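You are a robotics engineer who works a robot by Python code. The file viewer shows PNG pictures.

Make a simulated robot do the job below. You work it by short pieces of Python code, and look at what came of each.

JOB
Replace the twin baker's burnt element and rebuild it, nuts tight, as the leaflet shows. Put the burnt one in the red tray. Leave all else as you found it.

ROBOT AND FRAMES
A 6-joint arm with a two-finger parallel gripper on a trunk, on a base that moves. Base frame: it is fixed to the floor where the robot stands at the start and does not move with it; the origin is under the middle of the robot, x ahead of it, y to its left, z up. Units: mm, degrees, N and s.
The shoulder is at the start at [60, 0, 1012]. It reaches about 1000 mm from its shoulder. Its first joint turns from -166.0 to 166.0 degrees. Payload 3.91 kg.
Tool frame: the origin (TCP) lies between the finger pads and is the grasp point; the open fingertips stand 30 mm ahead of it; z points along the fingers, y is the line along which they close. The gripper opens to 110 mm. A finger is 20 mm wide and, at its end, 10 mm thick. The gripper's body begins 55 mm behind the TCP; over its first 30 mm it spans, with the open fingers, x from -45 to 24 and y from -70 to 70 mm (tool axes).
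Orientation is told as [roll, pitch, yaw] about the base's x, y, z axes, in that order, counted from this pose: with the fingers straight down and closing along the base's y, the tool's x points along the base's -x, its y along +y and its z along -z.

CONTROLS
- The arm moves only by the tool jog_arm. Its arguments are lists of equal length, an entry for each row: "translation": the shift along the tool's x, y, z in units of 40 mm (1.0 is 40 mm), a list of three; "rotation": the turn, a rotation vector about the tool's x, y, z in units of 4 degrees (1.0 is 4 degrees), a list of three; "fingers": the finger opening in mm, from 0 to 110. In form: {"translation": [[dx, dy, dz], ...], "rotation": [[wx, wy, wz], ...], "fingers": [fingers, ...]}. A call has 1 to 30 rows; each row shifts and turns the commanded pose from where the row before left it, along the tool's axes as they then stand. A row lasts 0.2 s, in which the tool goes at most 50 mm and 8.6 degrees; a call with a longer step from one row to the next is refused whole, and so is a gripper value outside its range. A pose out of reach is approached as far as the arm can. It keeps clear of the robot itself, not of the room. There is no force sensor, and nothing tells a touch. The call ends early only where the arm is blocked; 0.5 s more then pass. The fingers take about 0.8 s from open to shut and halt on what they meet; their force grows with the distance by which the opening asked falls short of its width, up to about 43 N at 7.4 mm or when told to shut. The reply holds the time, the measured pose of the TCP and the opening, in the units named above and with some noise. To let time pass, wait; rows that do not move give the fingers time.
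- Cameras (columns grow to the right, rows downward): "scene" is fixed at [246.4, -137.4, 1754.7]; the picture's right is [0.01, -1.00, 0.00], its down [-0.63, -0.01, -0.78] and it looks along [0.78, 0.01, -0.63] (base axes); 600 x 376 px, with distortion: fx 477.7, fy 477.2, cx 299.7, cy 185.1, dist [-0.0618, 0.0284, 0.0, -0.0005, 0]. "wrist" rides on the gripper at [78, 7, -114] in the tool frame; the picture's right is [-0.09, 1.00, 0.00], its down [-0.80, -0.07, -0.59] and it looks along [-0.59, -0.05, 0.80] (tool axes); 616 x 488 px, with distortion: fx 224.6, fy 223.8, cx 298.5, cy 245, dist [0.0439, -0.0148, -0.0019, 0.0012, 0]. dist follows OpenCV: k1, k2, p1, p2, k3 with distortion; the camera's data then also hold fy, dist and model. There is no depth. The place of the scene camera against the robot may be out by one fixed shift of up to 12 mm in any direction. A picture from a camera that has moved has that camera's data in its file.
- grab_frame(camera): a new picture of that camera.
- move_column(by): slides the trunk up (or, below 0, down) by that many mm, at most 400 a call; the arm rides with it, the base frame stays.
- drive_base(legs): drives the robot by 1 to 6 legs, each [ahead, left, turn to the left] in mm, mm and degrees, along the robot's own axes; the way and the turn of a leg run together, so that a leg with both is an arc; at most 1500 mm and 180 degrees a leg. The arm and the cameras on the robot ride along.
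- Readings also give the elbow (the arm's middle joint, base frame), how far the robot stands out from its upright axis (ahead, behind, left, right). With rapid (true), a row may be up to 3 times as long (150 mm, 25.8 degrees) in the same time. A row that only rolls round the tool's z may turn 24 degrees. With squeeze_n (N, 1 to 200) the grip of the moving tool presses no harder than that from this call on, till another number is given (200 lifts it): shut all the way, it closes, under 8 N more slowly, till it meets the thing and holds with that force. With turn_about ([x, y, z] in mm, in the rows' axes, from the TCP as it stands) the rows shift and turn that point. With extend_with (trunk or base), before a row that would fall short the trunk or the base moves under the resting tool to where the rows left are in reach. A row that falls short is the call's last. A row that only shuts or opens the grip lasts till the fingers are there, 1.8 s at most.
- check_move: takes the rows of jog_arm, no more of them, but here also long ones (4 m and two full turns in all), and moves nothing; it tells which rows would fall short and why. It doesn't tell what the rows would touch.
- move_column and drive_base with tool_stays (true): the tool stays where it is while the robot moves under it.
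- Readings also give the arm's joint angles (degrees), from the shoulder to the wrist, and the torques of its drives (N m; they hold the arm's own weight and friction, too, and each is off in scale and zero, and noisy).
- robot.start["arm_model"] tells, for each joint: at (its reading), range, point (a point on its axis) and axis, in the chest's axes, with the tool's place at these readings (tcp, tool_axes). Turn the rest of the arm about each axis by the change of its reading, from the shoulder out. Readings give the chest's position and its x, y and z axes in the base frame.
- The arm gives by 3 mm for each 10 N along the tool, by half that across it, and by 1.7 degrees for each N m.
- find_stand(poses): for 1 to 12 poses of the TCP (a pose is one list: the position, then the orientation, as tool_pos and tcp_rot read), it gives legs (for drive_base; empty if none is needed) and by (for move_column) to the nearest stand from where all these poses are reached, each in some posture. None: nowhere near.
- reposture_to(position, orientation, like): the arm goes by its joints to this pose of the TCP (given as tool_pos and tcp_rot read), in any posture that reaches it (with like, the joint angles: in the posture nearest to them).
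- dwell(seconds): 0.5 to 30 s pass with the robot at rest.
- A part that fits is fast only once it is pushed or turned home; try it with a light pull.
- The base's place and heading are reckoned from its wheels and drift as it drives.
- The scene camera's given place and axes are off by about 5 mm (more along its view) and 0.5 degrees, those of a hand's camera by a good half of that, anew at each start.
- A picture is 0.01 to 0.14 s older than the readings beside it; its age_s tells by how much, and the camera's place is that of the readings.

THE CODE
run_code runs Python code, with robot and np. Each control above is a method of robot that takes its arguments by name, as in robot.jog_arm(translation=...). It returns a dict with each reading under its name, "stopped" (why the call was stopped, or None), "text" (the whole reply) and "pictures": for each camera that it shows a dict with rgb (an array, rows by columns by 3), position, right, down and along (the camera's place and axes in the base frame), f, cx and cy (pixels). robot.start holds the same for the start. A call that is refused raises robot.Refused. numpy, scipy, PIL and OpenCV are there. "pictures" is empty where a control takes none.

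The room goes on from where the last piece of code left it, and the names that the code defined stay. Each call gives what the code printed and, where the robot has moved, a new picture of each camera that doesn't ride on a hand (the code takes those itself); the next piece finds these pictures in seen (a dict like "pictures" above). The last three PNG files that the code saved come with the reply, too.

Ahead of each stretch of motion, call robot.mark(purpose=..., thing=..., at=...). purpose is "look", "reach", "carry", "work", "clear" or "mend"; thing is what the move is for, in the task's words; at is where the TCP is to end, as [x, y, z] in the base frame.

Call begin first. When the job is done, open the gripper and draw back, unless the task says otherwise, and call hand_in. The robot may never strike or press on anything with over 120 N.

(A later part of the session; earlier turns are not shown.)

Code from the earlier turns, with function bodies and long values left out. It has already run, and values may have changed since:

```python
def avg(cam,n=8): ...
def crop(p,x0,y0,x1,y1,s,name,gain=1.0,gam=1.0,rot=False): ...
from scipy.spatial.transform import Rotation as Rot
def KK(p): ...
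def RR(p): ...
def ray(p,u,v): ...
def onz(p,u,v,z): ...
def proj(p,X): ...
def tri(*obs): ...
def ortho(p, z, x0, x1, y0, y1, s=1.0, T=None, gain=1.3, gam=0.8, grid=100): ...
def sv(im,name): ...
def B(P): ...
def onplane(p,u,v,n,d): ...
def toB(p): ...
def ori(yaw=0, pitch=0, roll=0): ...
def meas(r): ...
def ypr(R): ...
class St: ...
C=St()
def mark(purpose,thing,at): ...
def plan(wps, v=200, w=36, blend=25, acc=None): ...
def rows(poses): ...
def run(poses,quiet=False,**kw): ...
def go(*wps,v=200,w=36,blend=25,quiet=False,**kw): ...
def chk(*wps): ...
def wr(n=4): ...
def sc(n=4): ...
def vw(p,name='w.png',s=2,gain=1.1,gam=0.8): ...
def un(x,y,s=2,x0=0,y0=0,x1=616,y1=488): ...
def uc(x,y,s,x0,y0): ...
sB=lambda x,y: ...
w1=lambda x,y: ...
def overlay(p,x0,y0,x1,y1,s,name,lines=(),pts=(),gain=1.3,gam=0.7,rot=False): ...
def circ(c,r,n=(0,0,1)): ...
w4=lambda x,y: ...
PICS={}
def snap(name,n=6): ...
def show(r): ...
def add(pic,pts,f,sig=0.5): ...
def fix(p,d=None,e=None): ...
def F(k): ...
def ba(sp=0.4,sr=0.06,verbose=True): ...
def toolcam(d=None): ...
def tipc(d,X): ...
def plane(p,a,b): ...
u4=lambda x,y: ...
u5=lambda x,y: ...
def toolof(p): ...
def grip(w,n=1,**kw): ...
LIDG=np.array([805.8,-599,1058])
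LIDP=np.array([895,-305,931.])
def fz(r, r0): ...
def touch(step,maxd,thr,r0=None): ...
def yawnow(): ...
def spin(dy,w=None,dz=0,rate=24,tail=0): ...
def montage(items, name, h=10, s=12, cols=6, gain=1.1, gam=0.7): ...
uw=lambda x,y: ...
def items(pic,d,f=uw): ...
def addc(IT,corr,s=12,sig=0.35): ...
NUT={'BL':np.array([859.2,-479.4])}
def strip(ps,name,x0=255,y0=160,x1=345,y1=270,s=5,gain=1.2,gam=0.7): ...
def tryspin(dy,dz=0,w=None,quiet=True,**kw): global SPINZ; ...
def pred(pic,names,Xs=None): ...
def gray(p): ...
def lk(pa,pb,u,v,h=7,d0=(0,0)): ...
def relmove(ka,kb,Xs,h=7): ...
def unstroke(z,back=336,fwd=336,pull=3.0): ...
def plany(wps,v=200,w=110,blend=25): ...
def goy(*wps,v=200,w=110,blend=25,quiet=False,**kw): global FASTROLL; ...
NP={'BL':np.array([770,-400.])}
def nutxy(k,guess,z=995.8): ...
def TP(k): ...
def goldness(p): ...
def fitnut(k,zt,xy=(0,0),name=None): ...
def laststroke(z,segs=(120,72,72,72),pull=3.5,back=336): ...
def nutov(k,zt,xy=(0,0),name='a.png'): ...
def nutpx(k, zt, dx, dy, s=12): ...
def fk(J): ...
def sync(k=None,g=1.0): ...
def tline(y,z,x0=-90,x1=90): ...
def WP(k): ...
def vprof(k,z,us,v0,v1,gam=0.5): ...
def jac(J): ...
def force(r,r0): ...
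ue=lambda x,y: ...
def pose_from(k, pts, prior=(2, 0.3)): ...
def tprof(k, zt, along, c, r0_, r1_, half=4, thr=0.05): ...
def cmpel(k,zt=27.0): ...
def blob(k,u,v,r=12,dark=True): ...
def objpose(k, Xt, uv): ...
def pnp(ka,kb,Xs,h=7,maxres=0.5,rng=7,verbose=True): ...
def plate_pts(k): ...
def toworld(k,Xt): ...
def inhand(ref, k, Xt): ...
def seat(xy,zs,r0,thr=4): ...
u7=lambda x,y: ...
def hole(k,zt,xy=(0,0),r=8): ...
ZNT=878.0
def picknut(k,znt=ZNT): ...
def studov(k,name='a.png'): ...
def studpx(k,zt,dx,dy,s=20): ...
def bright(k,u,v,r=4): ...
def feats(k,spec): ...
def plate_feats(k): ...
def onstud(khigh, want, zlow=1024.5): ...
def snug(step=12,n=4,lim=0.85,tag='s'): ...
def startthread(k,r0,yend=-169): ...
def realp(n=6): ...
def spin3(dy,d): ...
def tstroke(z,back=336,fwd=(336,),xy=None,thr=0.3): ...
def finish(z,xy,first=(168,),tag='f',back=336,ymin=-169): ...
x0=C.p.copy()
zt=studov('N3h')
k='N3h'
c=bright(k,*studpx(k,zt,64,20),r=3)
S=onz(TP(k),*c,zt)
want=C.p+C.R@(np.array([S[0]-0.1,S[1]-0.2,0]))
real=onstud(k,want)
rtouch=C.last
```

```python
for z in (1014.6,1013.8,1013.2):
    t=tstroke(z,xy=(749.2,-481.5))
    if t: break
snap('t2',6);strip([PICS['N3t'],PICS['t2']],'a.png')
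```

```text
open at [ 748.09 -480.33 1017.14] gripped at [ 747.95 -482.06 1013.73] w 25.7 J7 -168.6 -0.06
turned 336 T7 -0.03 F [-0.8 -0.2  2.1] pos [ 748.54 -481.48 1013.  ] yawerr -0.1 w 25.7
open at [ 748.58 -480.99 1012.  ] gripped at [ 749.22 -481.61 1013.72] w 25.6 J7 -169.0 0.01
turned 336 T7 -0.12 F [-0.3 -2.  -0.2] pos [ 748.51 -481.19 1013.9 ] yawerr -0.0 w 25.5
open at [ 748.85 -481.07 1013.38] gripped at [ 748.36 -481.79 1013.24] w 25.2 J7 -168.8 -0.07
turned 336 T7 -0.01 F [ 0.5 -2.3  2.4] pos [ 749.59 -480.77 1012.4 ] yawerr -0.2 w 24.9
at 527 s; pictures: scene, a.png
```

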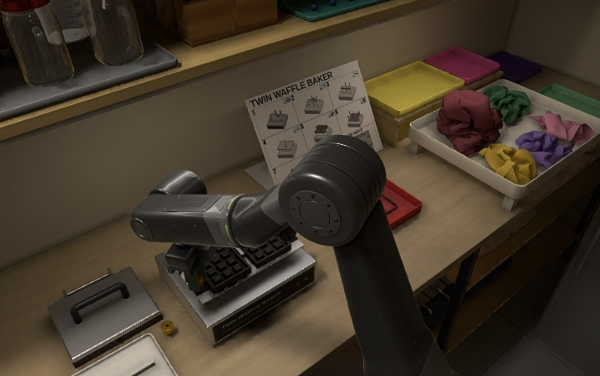

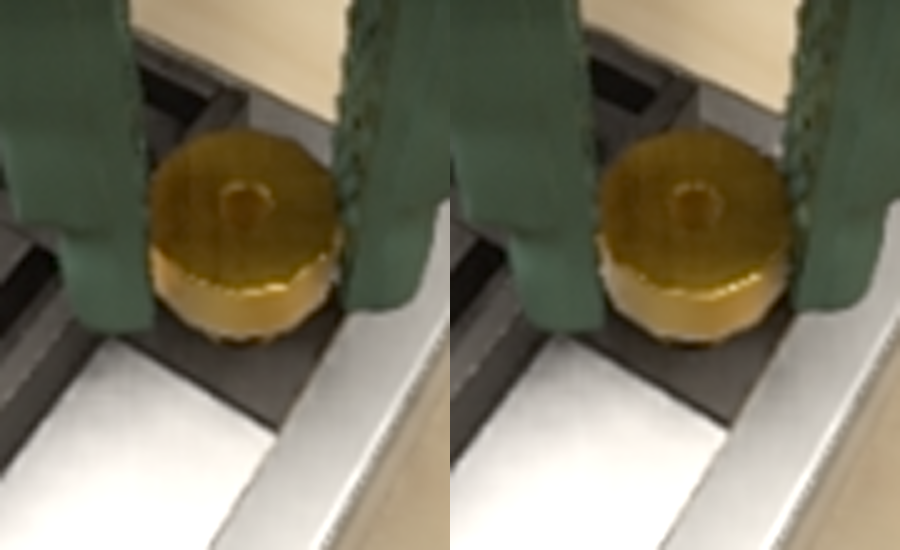

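```python
def finish(z,xy,first=(192,),tag='f',back=330,ymin=-143):
    t=tstroke(z,back=back,fwd=first,xy=xy,thr=0.12);ks=[];tmax=0;w0=C.last['width']
    while yawnow()-12>=ymin:
        step=12 if (t or yawnow()-24<ymin) else 24
        r=tryspin(-step);T=r['joint torques'][6]
        print('yaw %.0f T7 %.2f'%(yawnow(),T),'yawerr %.1f'%np.degrees(Rot.from_matrix(meas(r)[1]@C.R.T).as_rotvec()[2]),'w',r['width'])
        if T>0.12: t=True
        if t: snap(tag+str(len(ks)),2);ks.append(PICS[tag+str(len(ks))])
        tmax=max(tmax,T)
        if tmax>0.45 and (r['width']-w0>=0.35 or T<tmax-0.12): break
    return ks
ks=finish(1012.8,(749.2,-481.5))
strip(ks[-4:],'a.png')
```

```text
open at [ 748.58 -481.15 1011.17] gripped at [ 748.69 -481.74 1013.  ] w 25.4 J7 -162.9 -0.04
turned 192 T7 -0.04 F [-1.   2.4  3. ] pos [ 749.38 -481.37 1012.7 ] yawerr -0.2 w 25.4
yaw -29 T7 0.05 yawerr 0.3 w 25.4
yaw -53 T7 0.13 yawerr 0.3 w 24.9
yaw -65 T7 0.25 yawerr 0.4 w 24.8
yaw -77 T7 0.49 yawerr 1.0 w 24.9
yaw -89 T7 0.74 yawerr 1.1 w 25.1
yaw -101 T7 0.30 yawerr 0.6 w 25.6
at 539 s; pictures: scene, a.png
```

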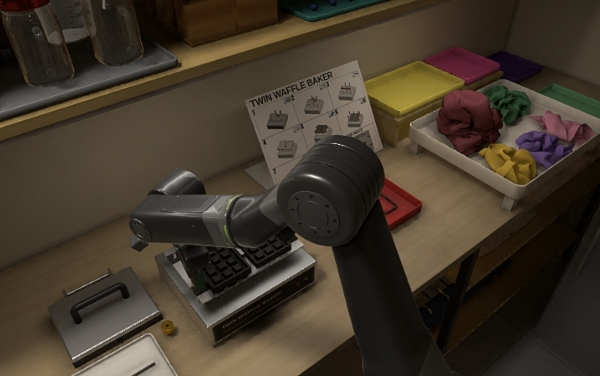

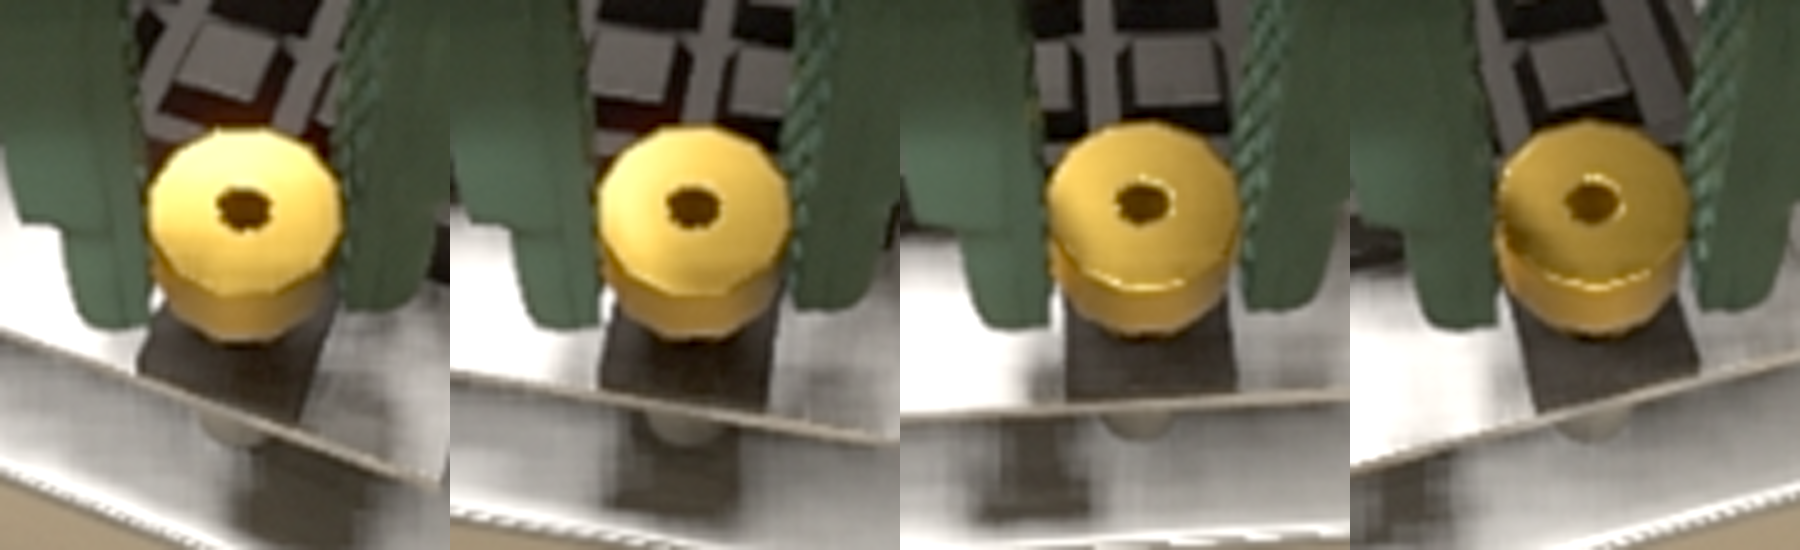

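```python
mark('clear','front-left nut',[749,-481,1040])
grip(40,quiet=True)
d=realp()-C.p;C.p=C.p+d*0.8;print(d)
mark('reach','nut for the back-left stud',[*NP['BL'][:2],ZNT+17.5])
goy(([*C.p[:2],1046],-98,40,120),([*NP['BL'][:2],1040],-90,40,200),([*NP['BL'][:2],960],-90,40,200),([*NP['BL'][:2],912],-90,40,100),blend=20)
snap('N4',8);sync('N4');PICS['N4']['cmd']=(C.p.copy(),C.R.copy())
nutov('N4',C.p[2]-ZNT);print(hole('N4',C.p[2]-ZNT))
crop(PICS['N4'],0,0,616,340,2,'b.png',rot=True)
```

```text
[-1.75  1.01 -3.53]
t541.5 pos [ 767.79 -399.67  911.4 ] ypr [-90.   -0.1  -0.3] err [-1.71  0.33 -0.6 ] [0.05 0.01 0.  ] w 39.9 
   J [-31.6, 46.1, 0.0, 74.9, 0.4, 59.1, 121.0] tq [-1.32, -31.8, 1.02, -4.93, -0.76, -0.14, -0.03] 
sync [-1.38  0.25 -0.57] [0.03 0.02 0.01]
(array([-1.75,  2.18, 33.43]), array([298.93, 217.21]))
at 541 s; pictures: scene, a.png, b.png
```

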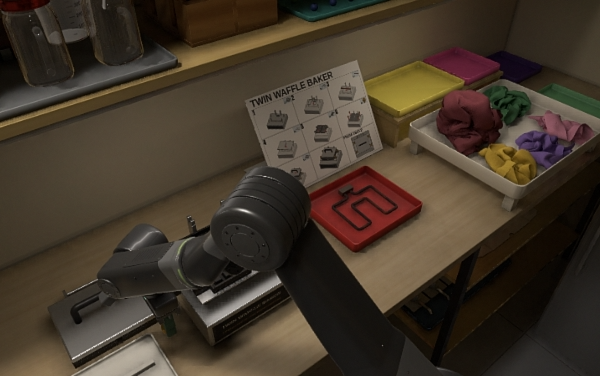

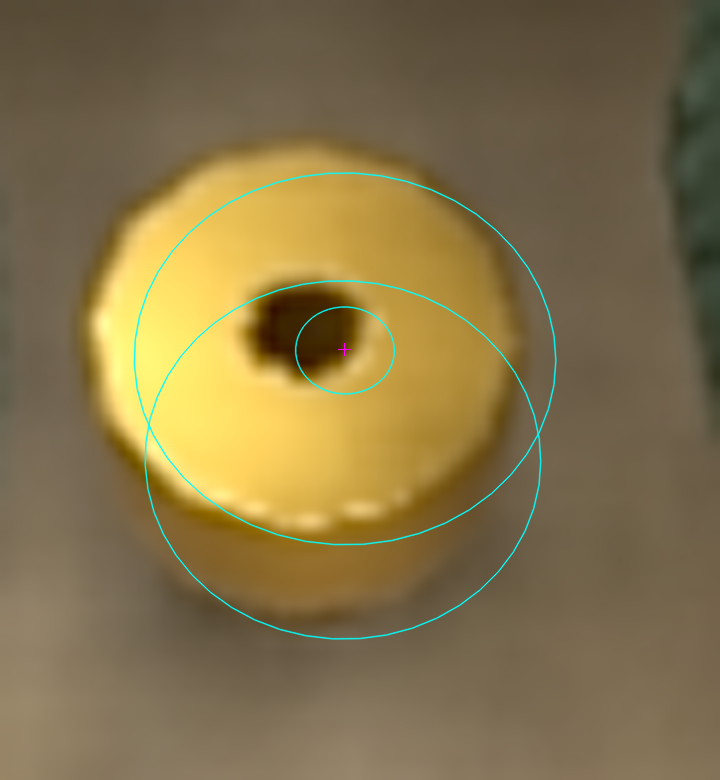

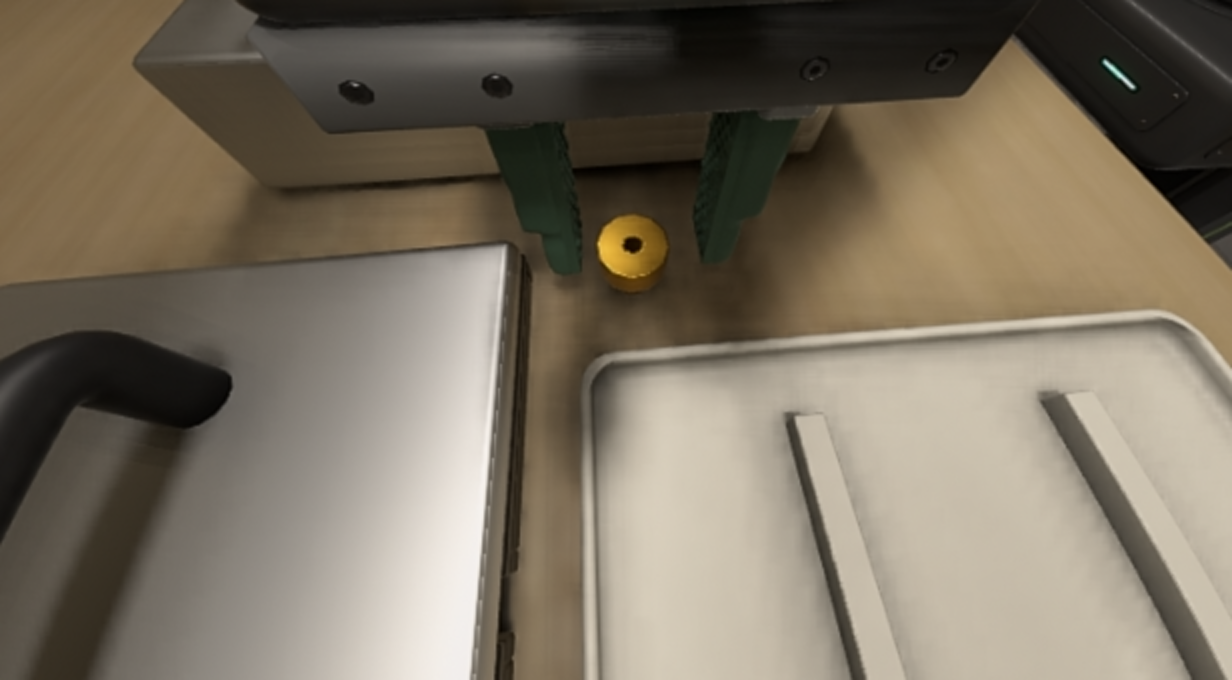

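```python
print(onz(WP('N4'),*ue(528,262),868),onz(WP('N4'),*ue(512,245),884))
XN=picknut('N4')
mark('carry','nut to the back-left stud',[*NUT['BL'][:2],1017])
x0=C.p.copy()
goy(([*x0[:2],985],-90,0,130),([x0[0]+12,x0[1]-12,1043],-20,0,120),([*NUT['BL'][:2],1056],72,0,120),blend=25)
snap('N4h',8);sync('N4h');PICS['N4h']['cmd']=(C.p.copy(),C.R.copy())
zt=studov('N4h');print(zt,hole('N4h',17.5),len(plate_feats('N4h')))
nutov('N4h',17.5,(0.3,0.2),'c.png')
crop(PICS['N4h'],0,0,616,340,2,'b.png',rot=True)
```

```text
[ 809.89 -402.68  868.  ] [ 812.45 -401.28  884.  ]
before closing [-0.86  0.45 17.5 ] [296.29 227.93]
w 25.1 [0.22 1.03 0.49]
in hand [-0.25 -0.16 17.5 ] [295.32 227.23]
t548.8 pos [ 859.31 -480.26 1053.8 ] ypr [72.  -0.  -0.1] err [ 0.31  0.24 -2.2 ] [ 0.14  0.17 -0.  ] w 25.1 
   J [-20.8, 44.5, 0.0, 52.5, -0.1, 82.8, -51.5] tq [0.38, -33.02, 0.76, -7.39, -0.99, -0.03, -0.21] 
sync [ 0.6   0.17 -1.99] [ 0.06  0.06 -0.01]
78.01492881349122 (array([ 0.77, -0.71, 17.5 ]), array([294.36, 226.  ])) 16
at 549 s; pictures: scene, a.png, c.png, b.png
```

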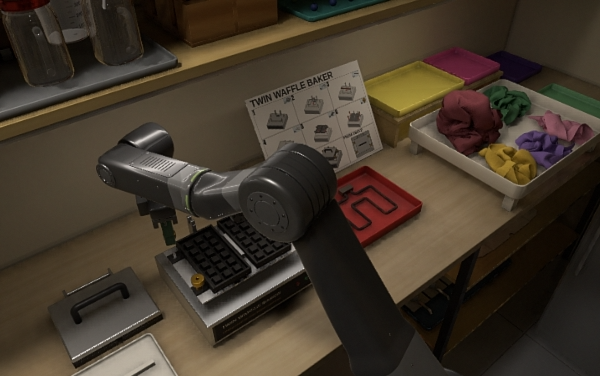

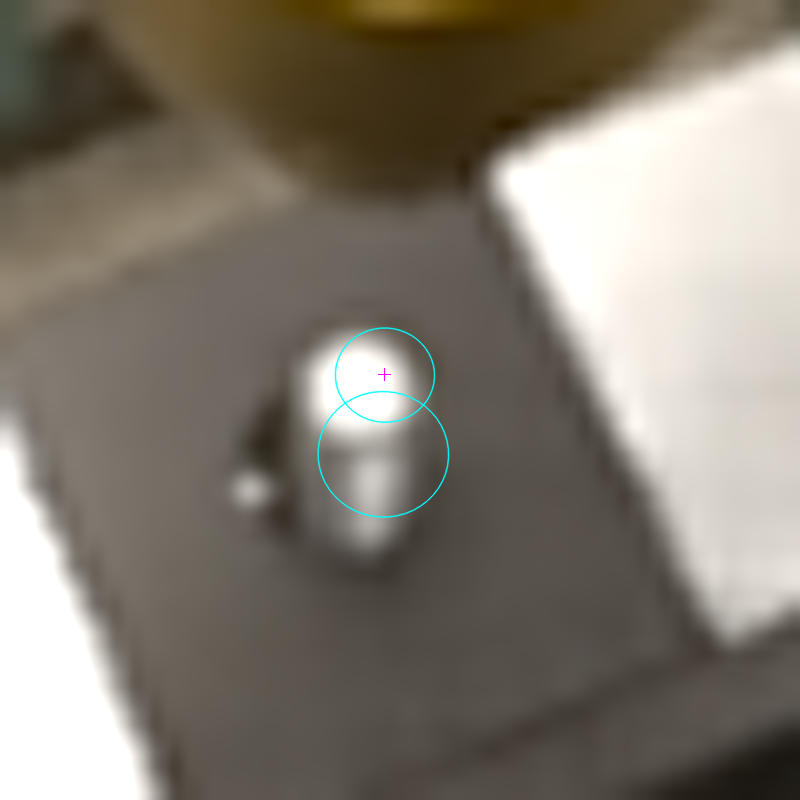

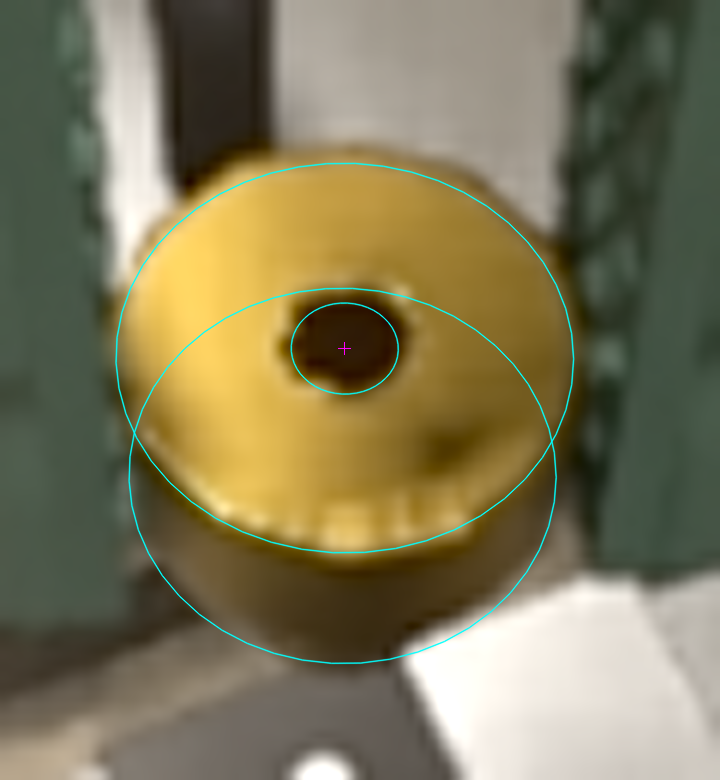

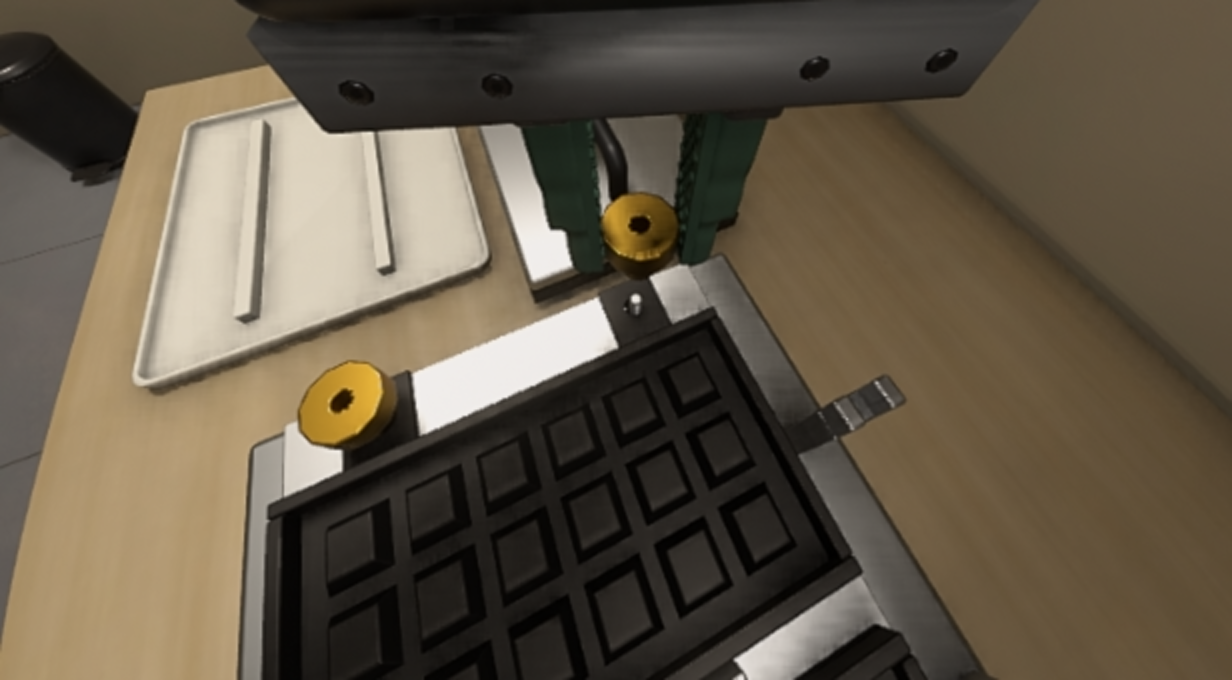

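```python
k='N4h';c=bright(k,*studpx(k,zt,-26,10),r=3);S=onz(TP(k),*c,zt);print(c,S,C.p+C.R@S)
want=C.p+C.R@(np.array([S[0]+0.1,S[1]-0.2,0]));print(want)
real=onstud(k,want);print('real',real,'believed',C.p,'read',toolof(PICS[k+'s'])[0])
strip([PICS[k+'l'],PICS[k+'s']],'a.png')
```

```text
[297.6  190.02] [ 0.58  1.25 78.01] [ 858.51 -480.65  976.  ]
[ 858.39 -480.66 1054.01]
N4hl dev [-0.34  0.76  1.71  0.    0.09  0.03] real [ 858.05 -479.9  1026.21] yaw 72.03 
   match [9.   0.17 0.14 0.1  0.11 0.26 0.13 0.16 0.11 0.15 0.43 0.23 0.47 0.46 0.2  0.28] 
   res [0.2 0.3 0.  0.1 0.3 0.5 0.1 0.2 0.2 0.2 0.  0.5 0.4 0.1 0.4]
off by [ 0.34 -0.76]
1020.7902305409336 dz 0.8 [-0.11  0.21  0.96]
1018.5902305409336 dz 0.8 [0.35 0.85 1.69]
1016.5902305409336 dz 1.7 [-0.12  0.34  1.16]
1014.5902305409336 dz 0.9 [0.36 2.93 4.01]
N4hs dev [-0.21  0.67  2.47 -0.02 -0.03  0.07] real [ 858.47 -480.63 1017.06] yaw 72.06 
   match [9.   0.22 0.16 0.1  0.13 0.33 0.14 0.18 0.15 0.17 0.52 0.28 0.37 0.57 0.31 0.36] 
   res [0.4 0.1 0.1 0.2 0.3 0.3 0.2 0.1 0.1 0.4 0.4 0.1 0.4]
real [ 858.47 -480.63 1017.06] believed [ 858.68 -481.3  1014.59] read [ 858.87 -480.59 1015.74]
at 552 s; pictures: scene, a.png
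```

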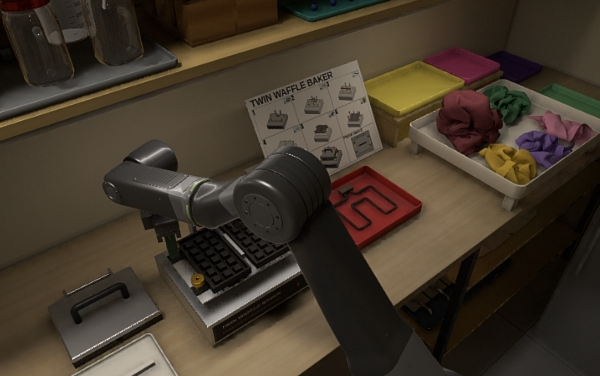

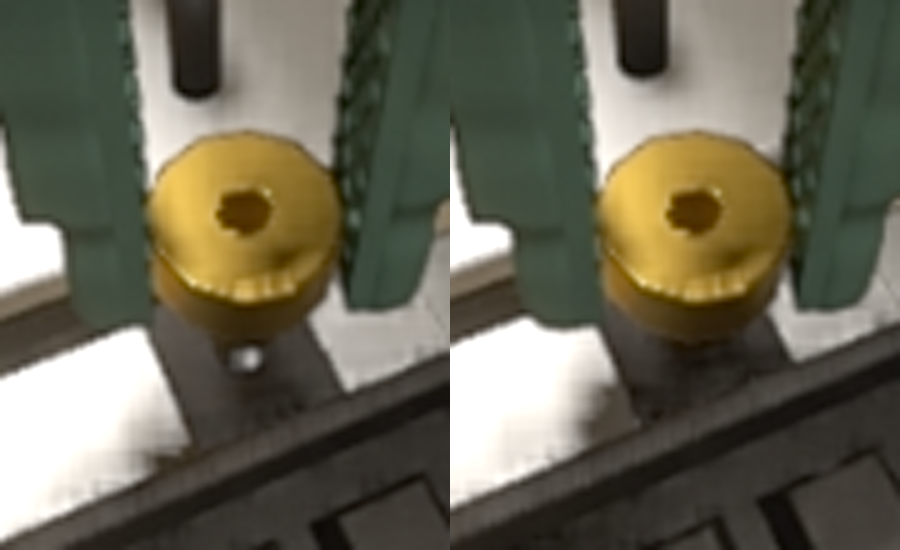

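```python
mark('work','back-left nut: start the thread and screw down',[859,-480.5,1014])
rtouch=C.last
startthread('N4',rtouch,yend=-147)
print(C.last['joint angles'])
strip([PICS['N4t'],PICS['N4p']],'a.png')
```

```text
F [ 0.2 -0.7  3.4] [ 860.03 -480.31 1015.3 ] T7 -0.03
F [-0.6 -0.2  3.4] [ 859.77 -480.49 1014.7 ] T7 0.0 yaw -146.99999999999997
pull: F [-0.1 -2.3 -9.2] dF [  0.5  -2.1 -12.6] [ 859.83 -480.41 1014.7 ] believed [ 858.68 -481.3  1016.49]
rise [ 0.13  0.06 -0.05]
[-20.7, 46.1, 0.0, 56.0, 0.2, 77.9, 167.1]
at 555 s; pictures: scene, a.png
```

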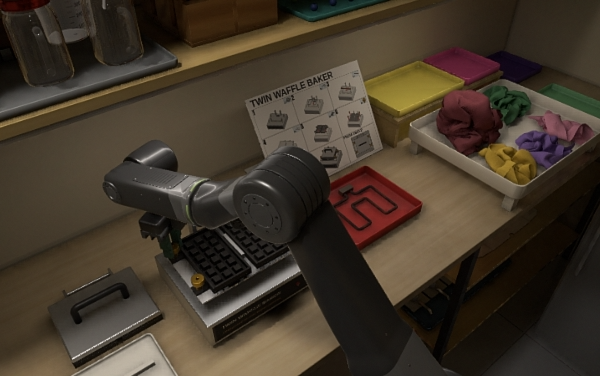

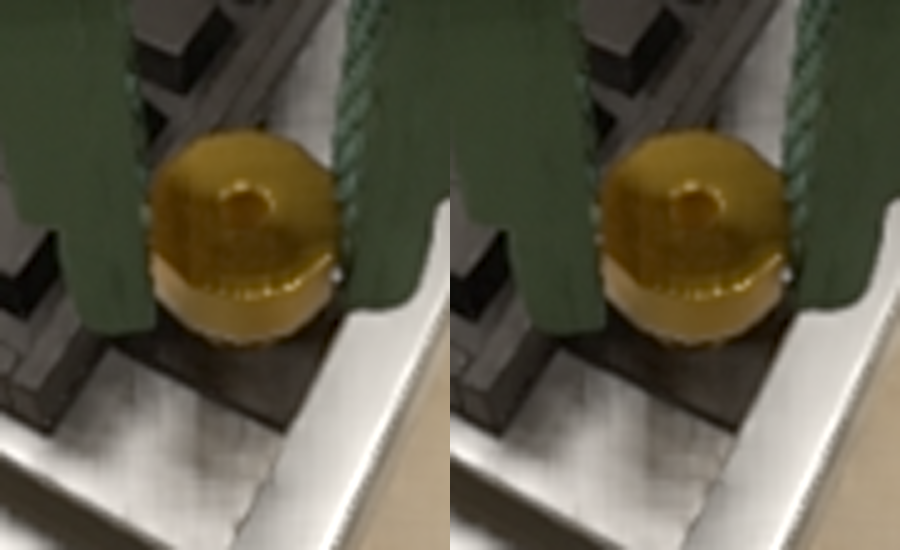

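```python
for z in (1014.2,1013.4,1012.8):
    t=tstroke(z,xy=(859.3,-480.5))
    if t: break
snap('t2',6);strip([PICS['N4t'],PICS['t2']],'a.png')
```

```text
open at [ 857.44 -481.82 1017.73] gripped at [ 858.6  -480.1  1014.99] w 25.7 J7 -168.6 -0.06
turned 336 T7 -0.10 F [-2.5  0.1  3.4] pos [ 859.11 -482.   1013.2 ] yawerr -0.3 w 25.7
open at [ 860.57 -481.09 1013.28] gripped at [ 857.82 -480.76 1013.77] w 26.1 J7 -168.9 0.01
turned 336 T7 -0.02 F [-3.   0.   3.1] pos [ 858.2 -479.9 1011.6] yawerr -0.3 w 26.1
open at [ 859.88 -480.91 1011.24] gripped at [ 860.12 -480.27 1012.73] w 24.7 J7 -168.6 -0.03
turned 336 T7 -0.12 F [-0.9  1.1 -0.6] pos [ 859.58 -479.58 1010.7 ] yawerr 0.0 w 24.7
at 581 s; pictures: scene, a.png
```

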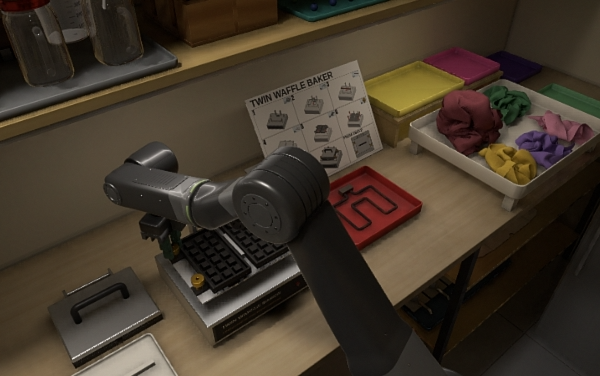

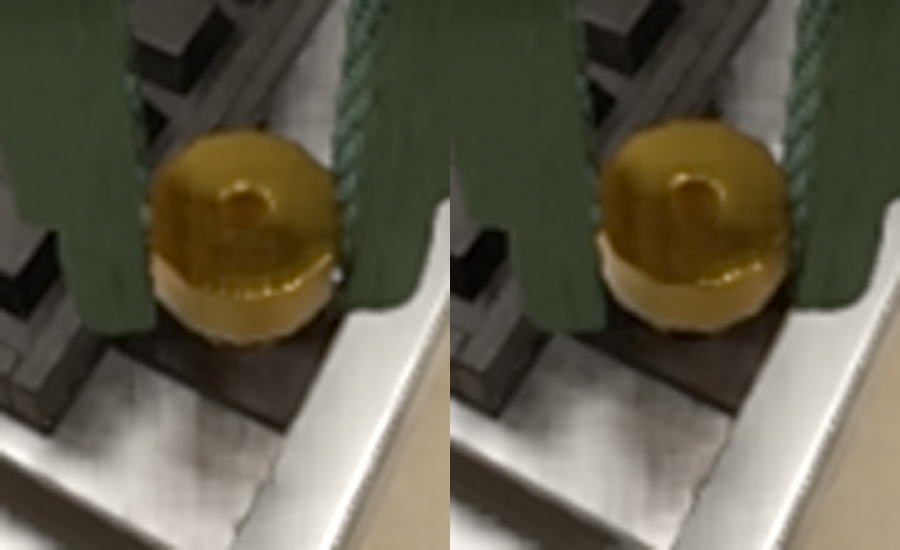

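```python
ks=finish(1012.6,(859.3,-480.5),ymin=-147)
strip(ks[-4:],'a.png')
```

```text
open at [ 859.56 -480.37 1011.32] gripped at [ 859.79 -480.21 1012.3 ] w 25.2 J7 -162.6 -0.01
turned 192 T7 -0.10 F [-1.   2.3  2.6] pos [ 858.66 -480.77 1013.  ] yawerr -0.2 w 24.9
yaw -33 T7 -0.07 yawerr -0.2 w 24.9
yaw -57 T7 0.14 yawerr 0.4 w 24.8
yaw -69 T7 0.33 yawerr 0.5 w 24.8
yaw -81 T7 0.61 yawerr 0.8 w 25.0
yaw -93 T7 0.54 yawerr 1.0 w 25.7
at 591 s; pictures: scene, a.png
```

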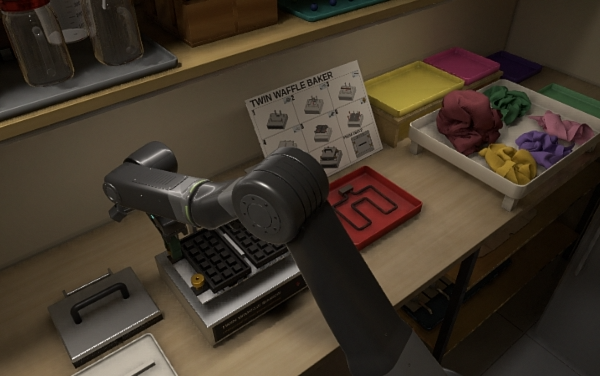

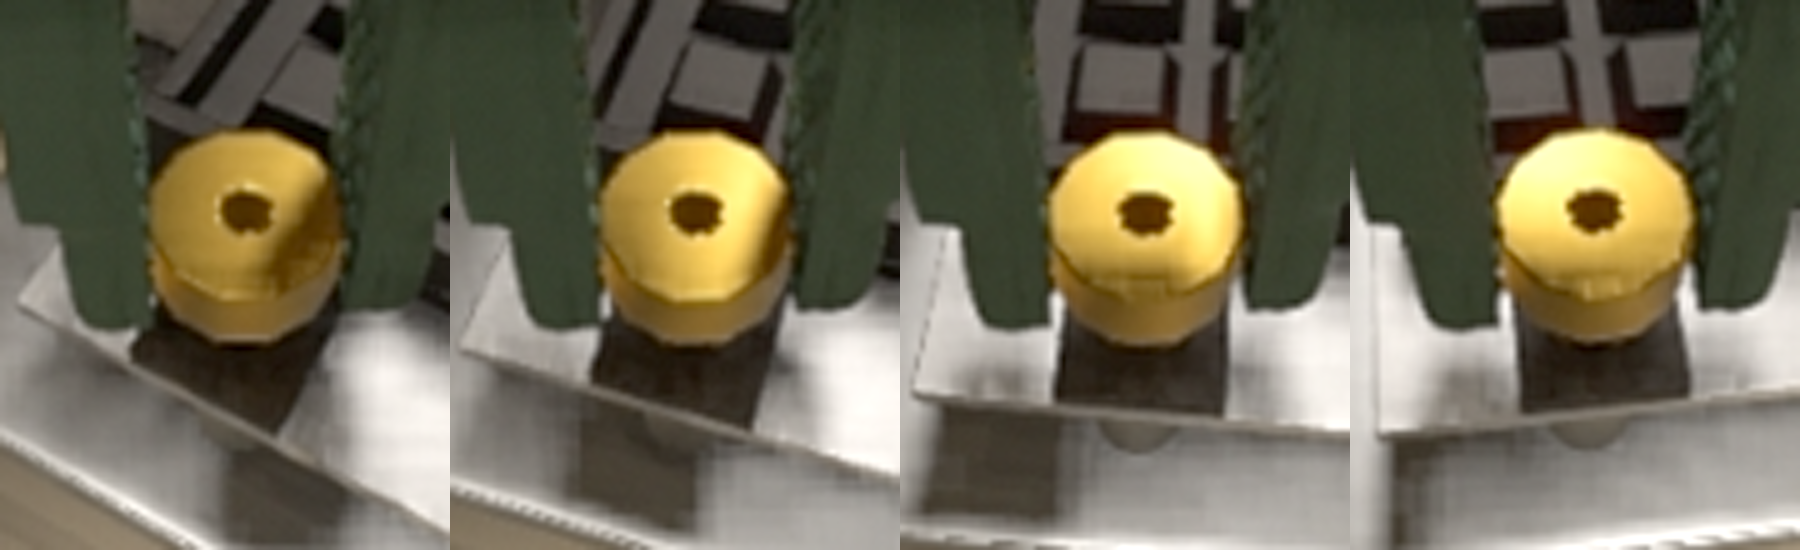

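```python
print(LIDP,LIDG)
for k in ['L0','L1','L2','L3']:
    print(k,PICS[k]['cmd'][0],ypr(PICS[k]['cmd'][1]),toolof(PICS[k])[0])
from PIL import Image
ims=[np.clip(PICS[k]['rgb'],0,255).astype(np.uint8)[::-1,::-1] for k in ['L0','L1','L2','L3']]
Image.fromarray(np.vstack([np.hstack(ims[:2]),np.hstack(ims[2:])])).resize((1848,1464),Image.LANCZOS).save('a.png')
```

```text
[ 895.  -305.   928.4] [ 805.8 -599.  1058. ]
L0 [ 805.8 -599.  1058. ] [91. -0.  0.] [ 805.67 -598.59 1056.61]
L1 [ 805.8 -599.  1100. ] [91. -0.  0.] [ 807.05 -600.36 1101.03]
L2 [ 895. -305.  937.] [91. -0.  0.] [ 895.83 -305.62  936.55]
L3 [ 895. -305.  925.] [91. -0.  0.] [ 894.5  -305.83  924.05]
at 591 s; pictures: a.png
```

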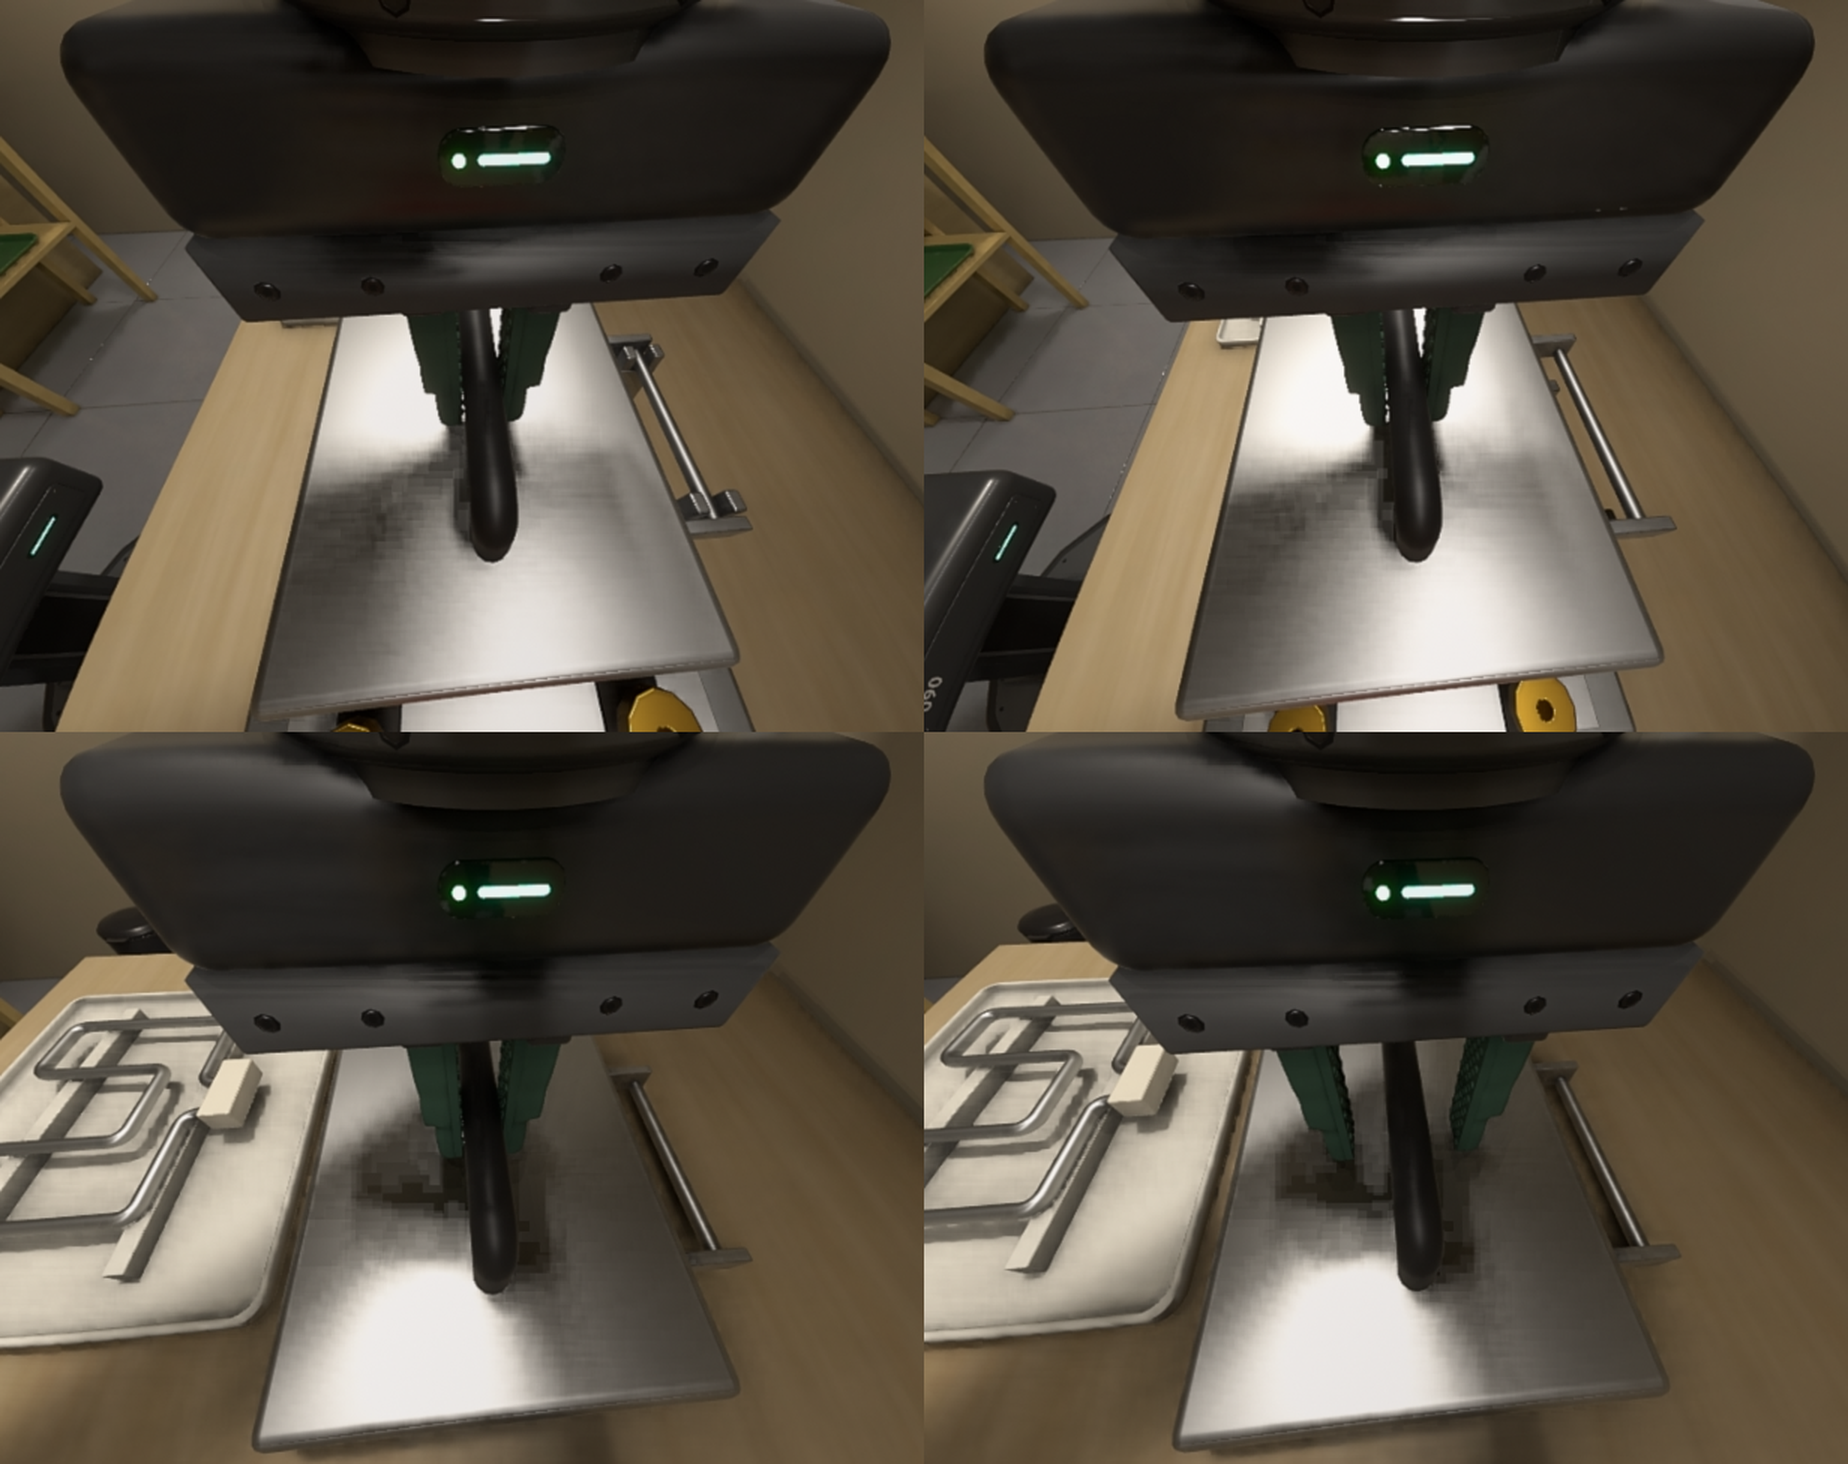

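```python
mark('clear','back-left nut',[859,-480,1045])
grip(42,quiet=True)
d=realp()-C.p;C.p=C.p+d*0.8;print(d)
mark('reach','lid handle',list(LIDP))
goy(([*C.p[:2],1046],-88,44,120),([880,-380,1046],5,50,200),([895,-305,1010],85,52,200),([895,-305,968],91,52,100),blend=20)
snap('M0',8);sync('M0');PICS['M0']['cmd']=(C.p.copy(),C.R.copy())
crop(PICS['M0'],0,0,616,340,2,'b.png',rot=True)
crop(PICS['L3'],0,0,616,340,2,'c.png',rot=True)
```

```text
[ 1.61 -0.46 -1.36]
t597.0 pos [ 895.67 -305.51  968.2 ] ypr [90.9 -0.1 -0.1] err [ 0.67 -0.51  0.2 ] [-0.06  0.13 -0.1 ] w 51.7 
   J [-33.0, 62.7, 0.0, 31.8, -0.2, 85.3, -58.2] tq [-0.84, -40.44, 1.03, -7.02, -1.05, -0.1, 0.0] 
sync [1.04 0.42 0.23] [-0.02  0.05 -0.08]
at 597 s; pictures: scene, b.png, c.png
```

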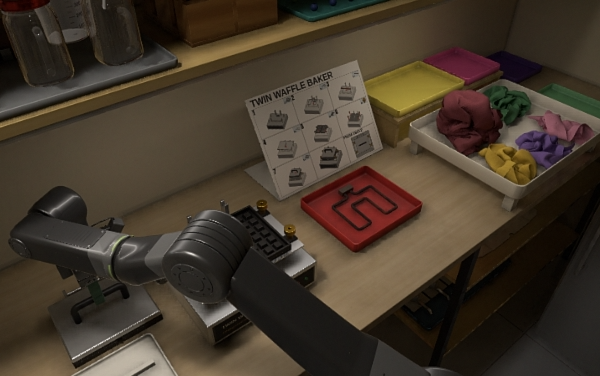

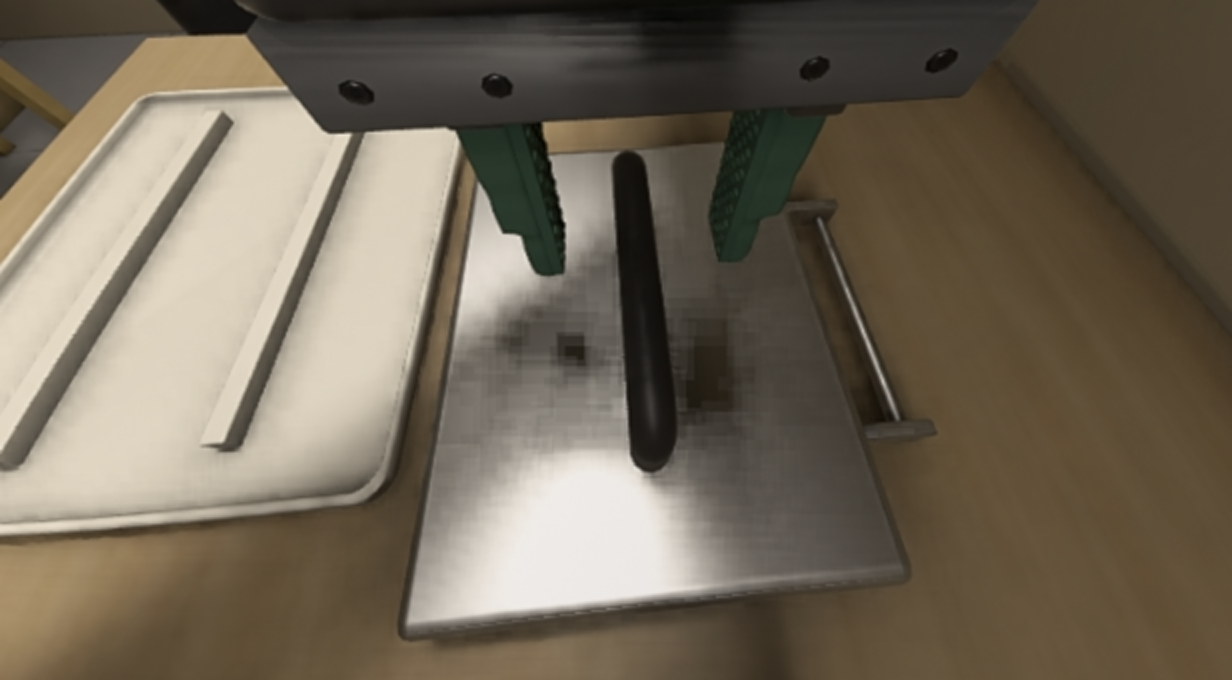

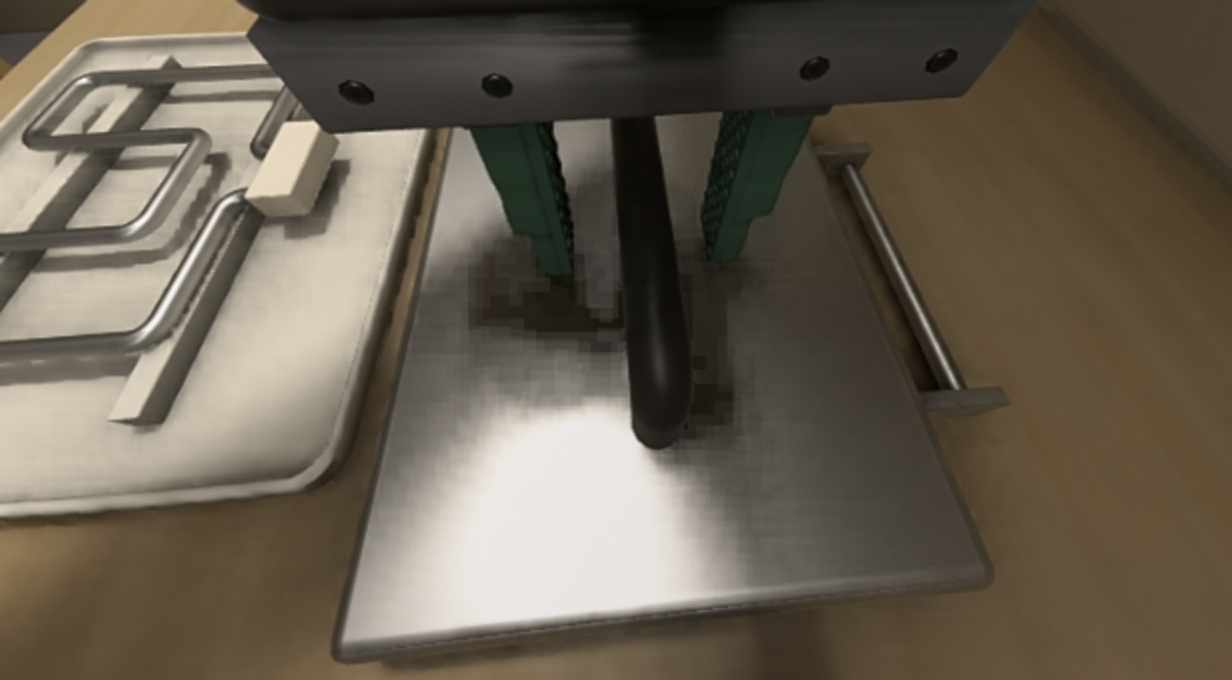

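```python
Xs=[onz(WP('L3'),*ue(*uv),z) for uv,z in [((342,652),884),((988,572),884),((1000,398),868),((866,152),868),((925,400),868),((655,440),888),((852,168),864),((955,388),864)]]
e=pnp('L3','M0',np.array(Xs))
tg=np.array(LIDP)-np.clip(e[:3],-2,2)*np.array([1,1,0.5])
goy((tg,None,40,60),blend=0)
snap('M1',8)
XL=np.array([onz(TP('L1'),*ue(*uv),z) for uv,z in [((343,645),44),((980,567),44),((997,398),60),((864,158),60),((925,402),60),((655,440),40),((850,172),64),((953,388),64)]])
inhand('L1','M1',XL)
crop(PICS['M1'],0,0,616,340,2,'b.png',rot=True);crop(PICS['L1'],0,0,616,340,2,'c.png',rot=True)
```

```text
M0 dev [-0.47  1.95 -0.15 -0.03 -0.18  0.18] real [ 895.57 -302.63  968.08] yaw 91.10 
   match [0.19 0.3  0.3  0.25 0.34 0.14 0.28 0.36] 
   res [0.1 0.9 1.1 0.5 2.7 1.2 0.5 0.4]
t598.9 pos [ 894.4  -307.31  927.9 ] ypr [90.9 -0.  -0.2] err [-1.07 -0.36 -0.58] [ 0.06 -0.02 -0.02] w 39.6 
   J [-32.8, 64.0, 0.0, 35.7, -0.1, 80.0, -58.4] tq [-1.38, -39.34, 1.01, -6.98, -1.09, 0.04, -0.06] 
in hand M1 shift [-1.8  -1.53  2.9 ] turn [-0.03  0.01 -0.31]
at 599 s; pictures: scene, b.png, c.png
```

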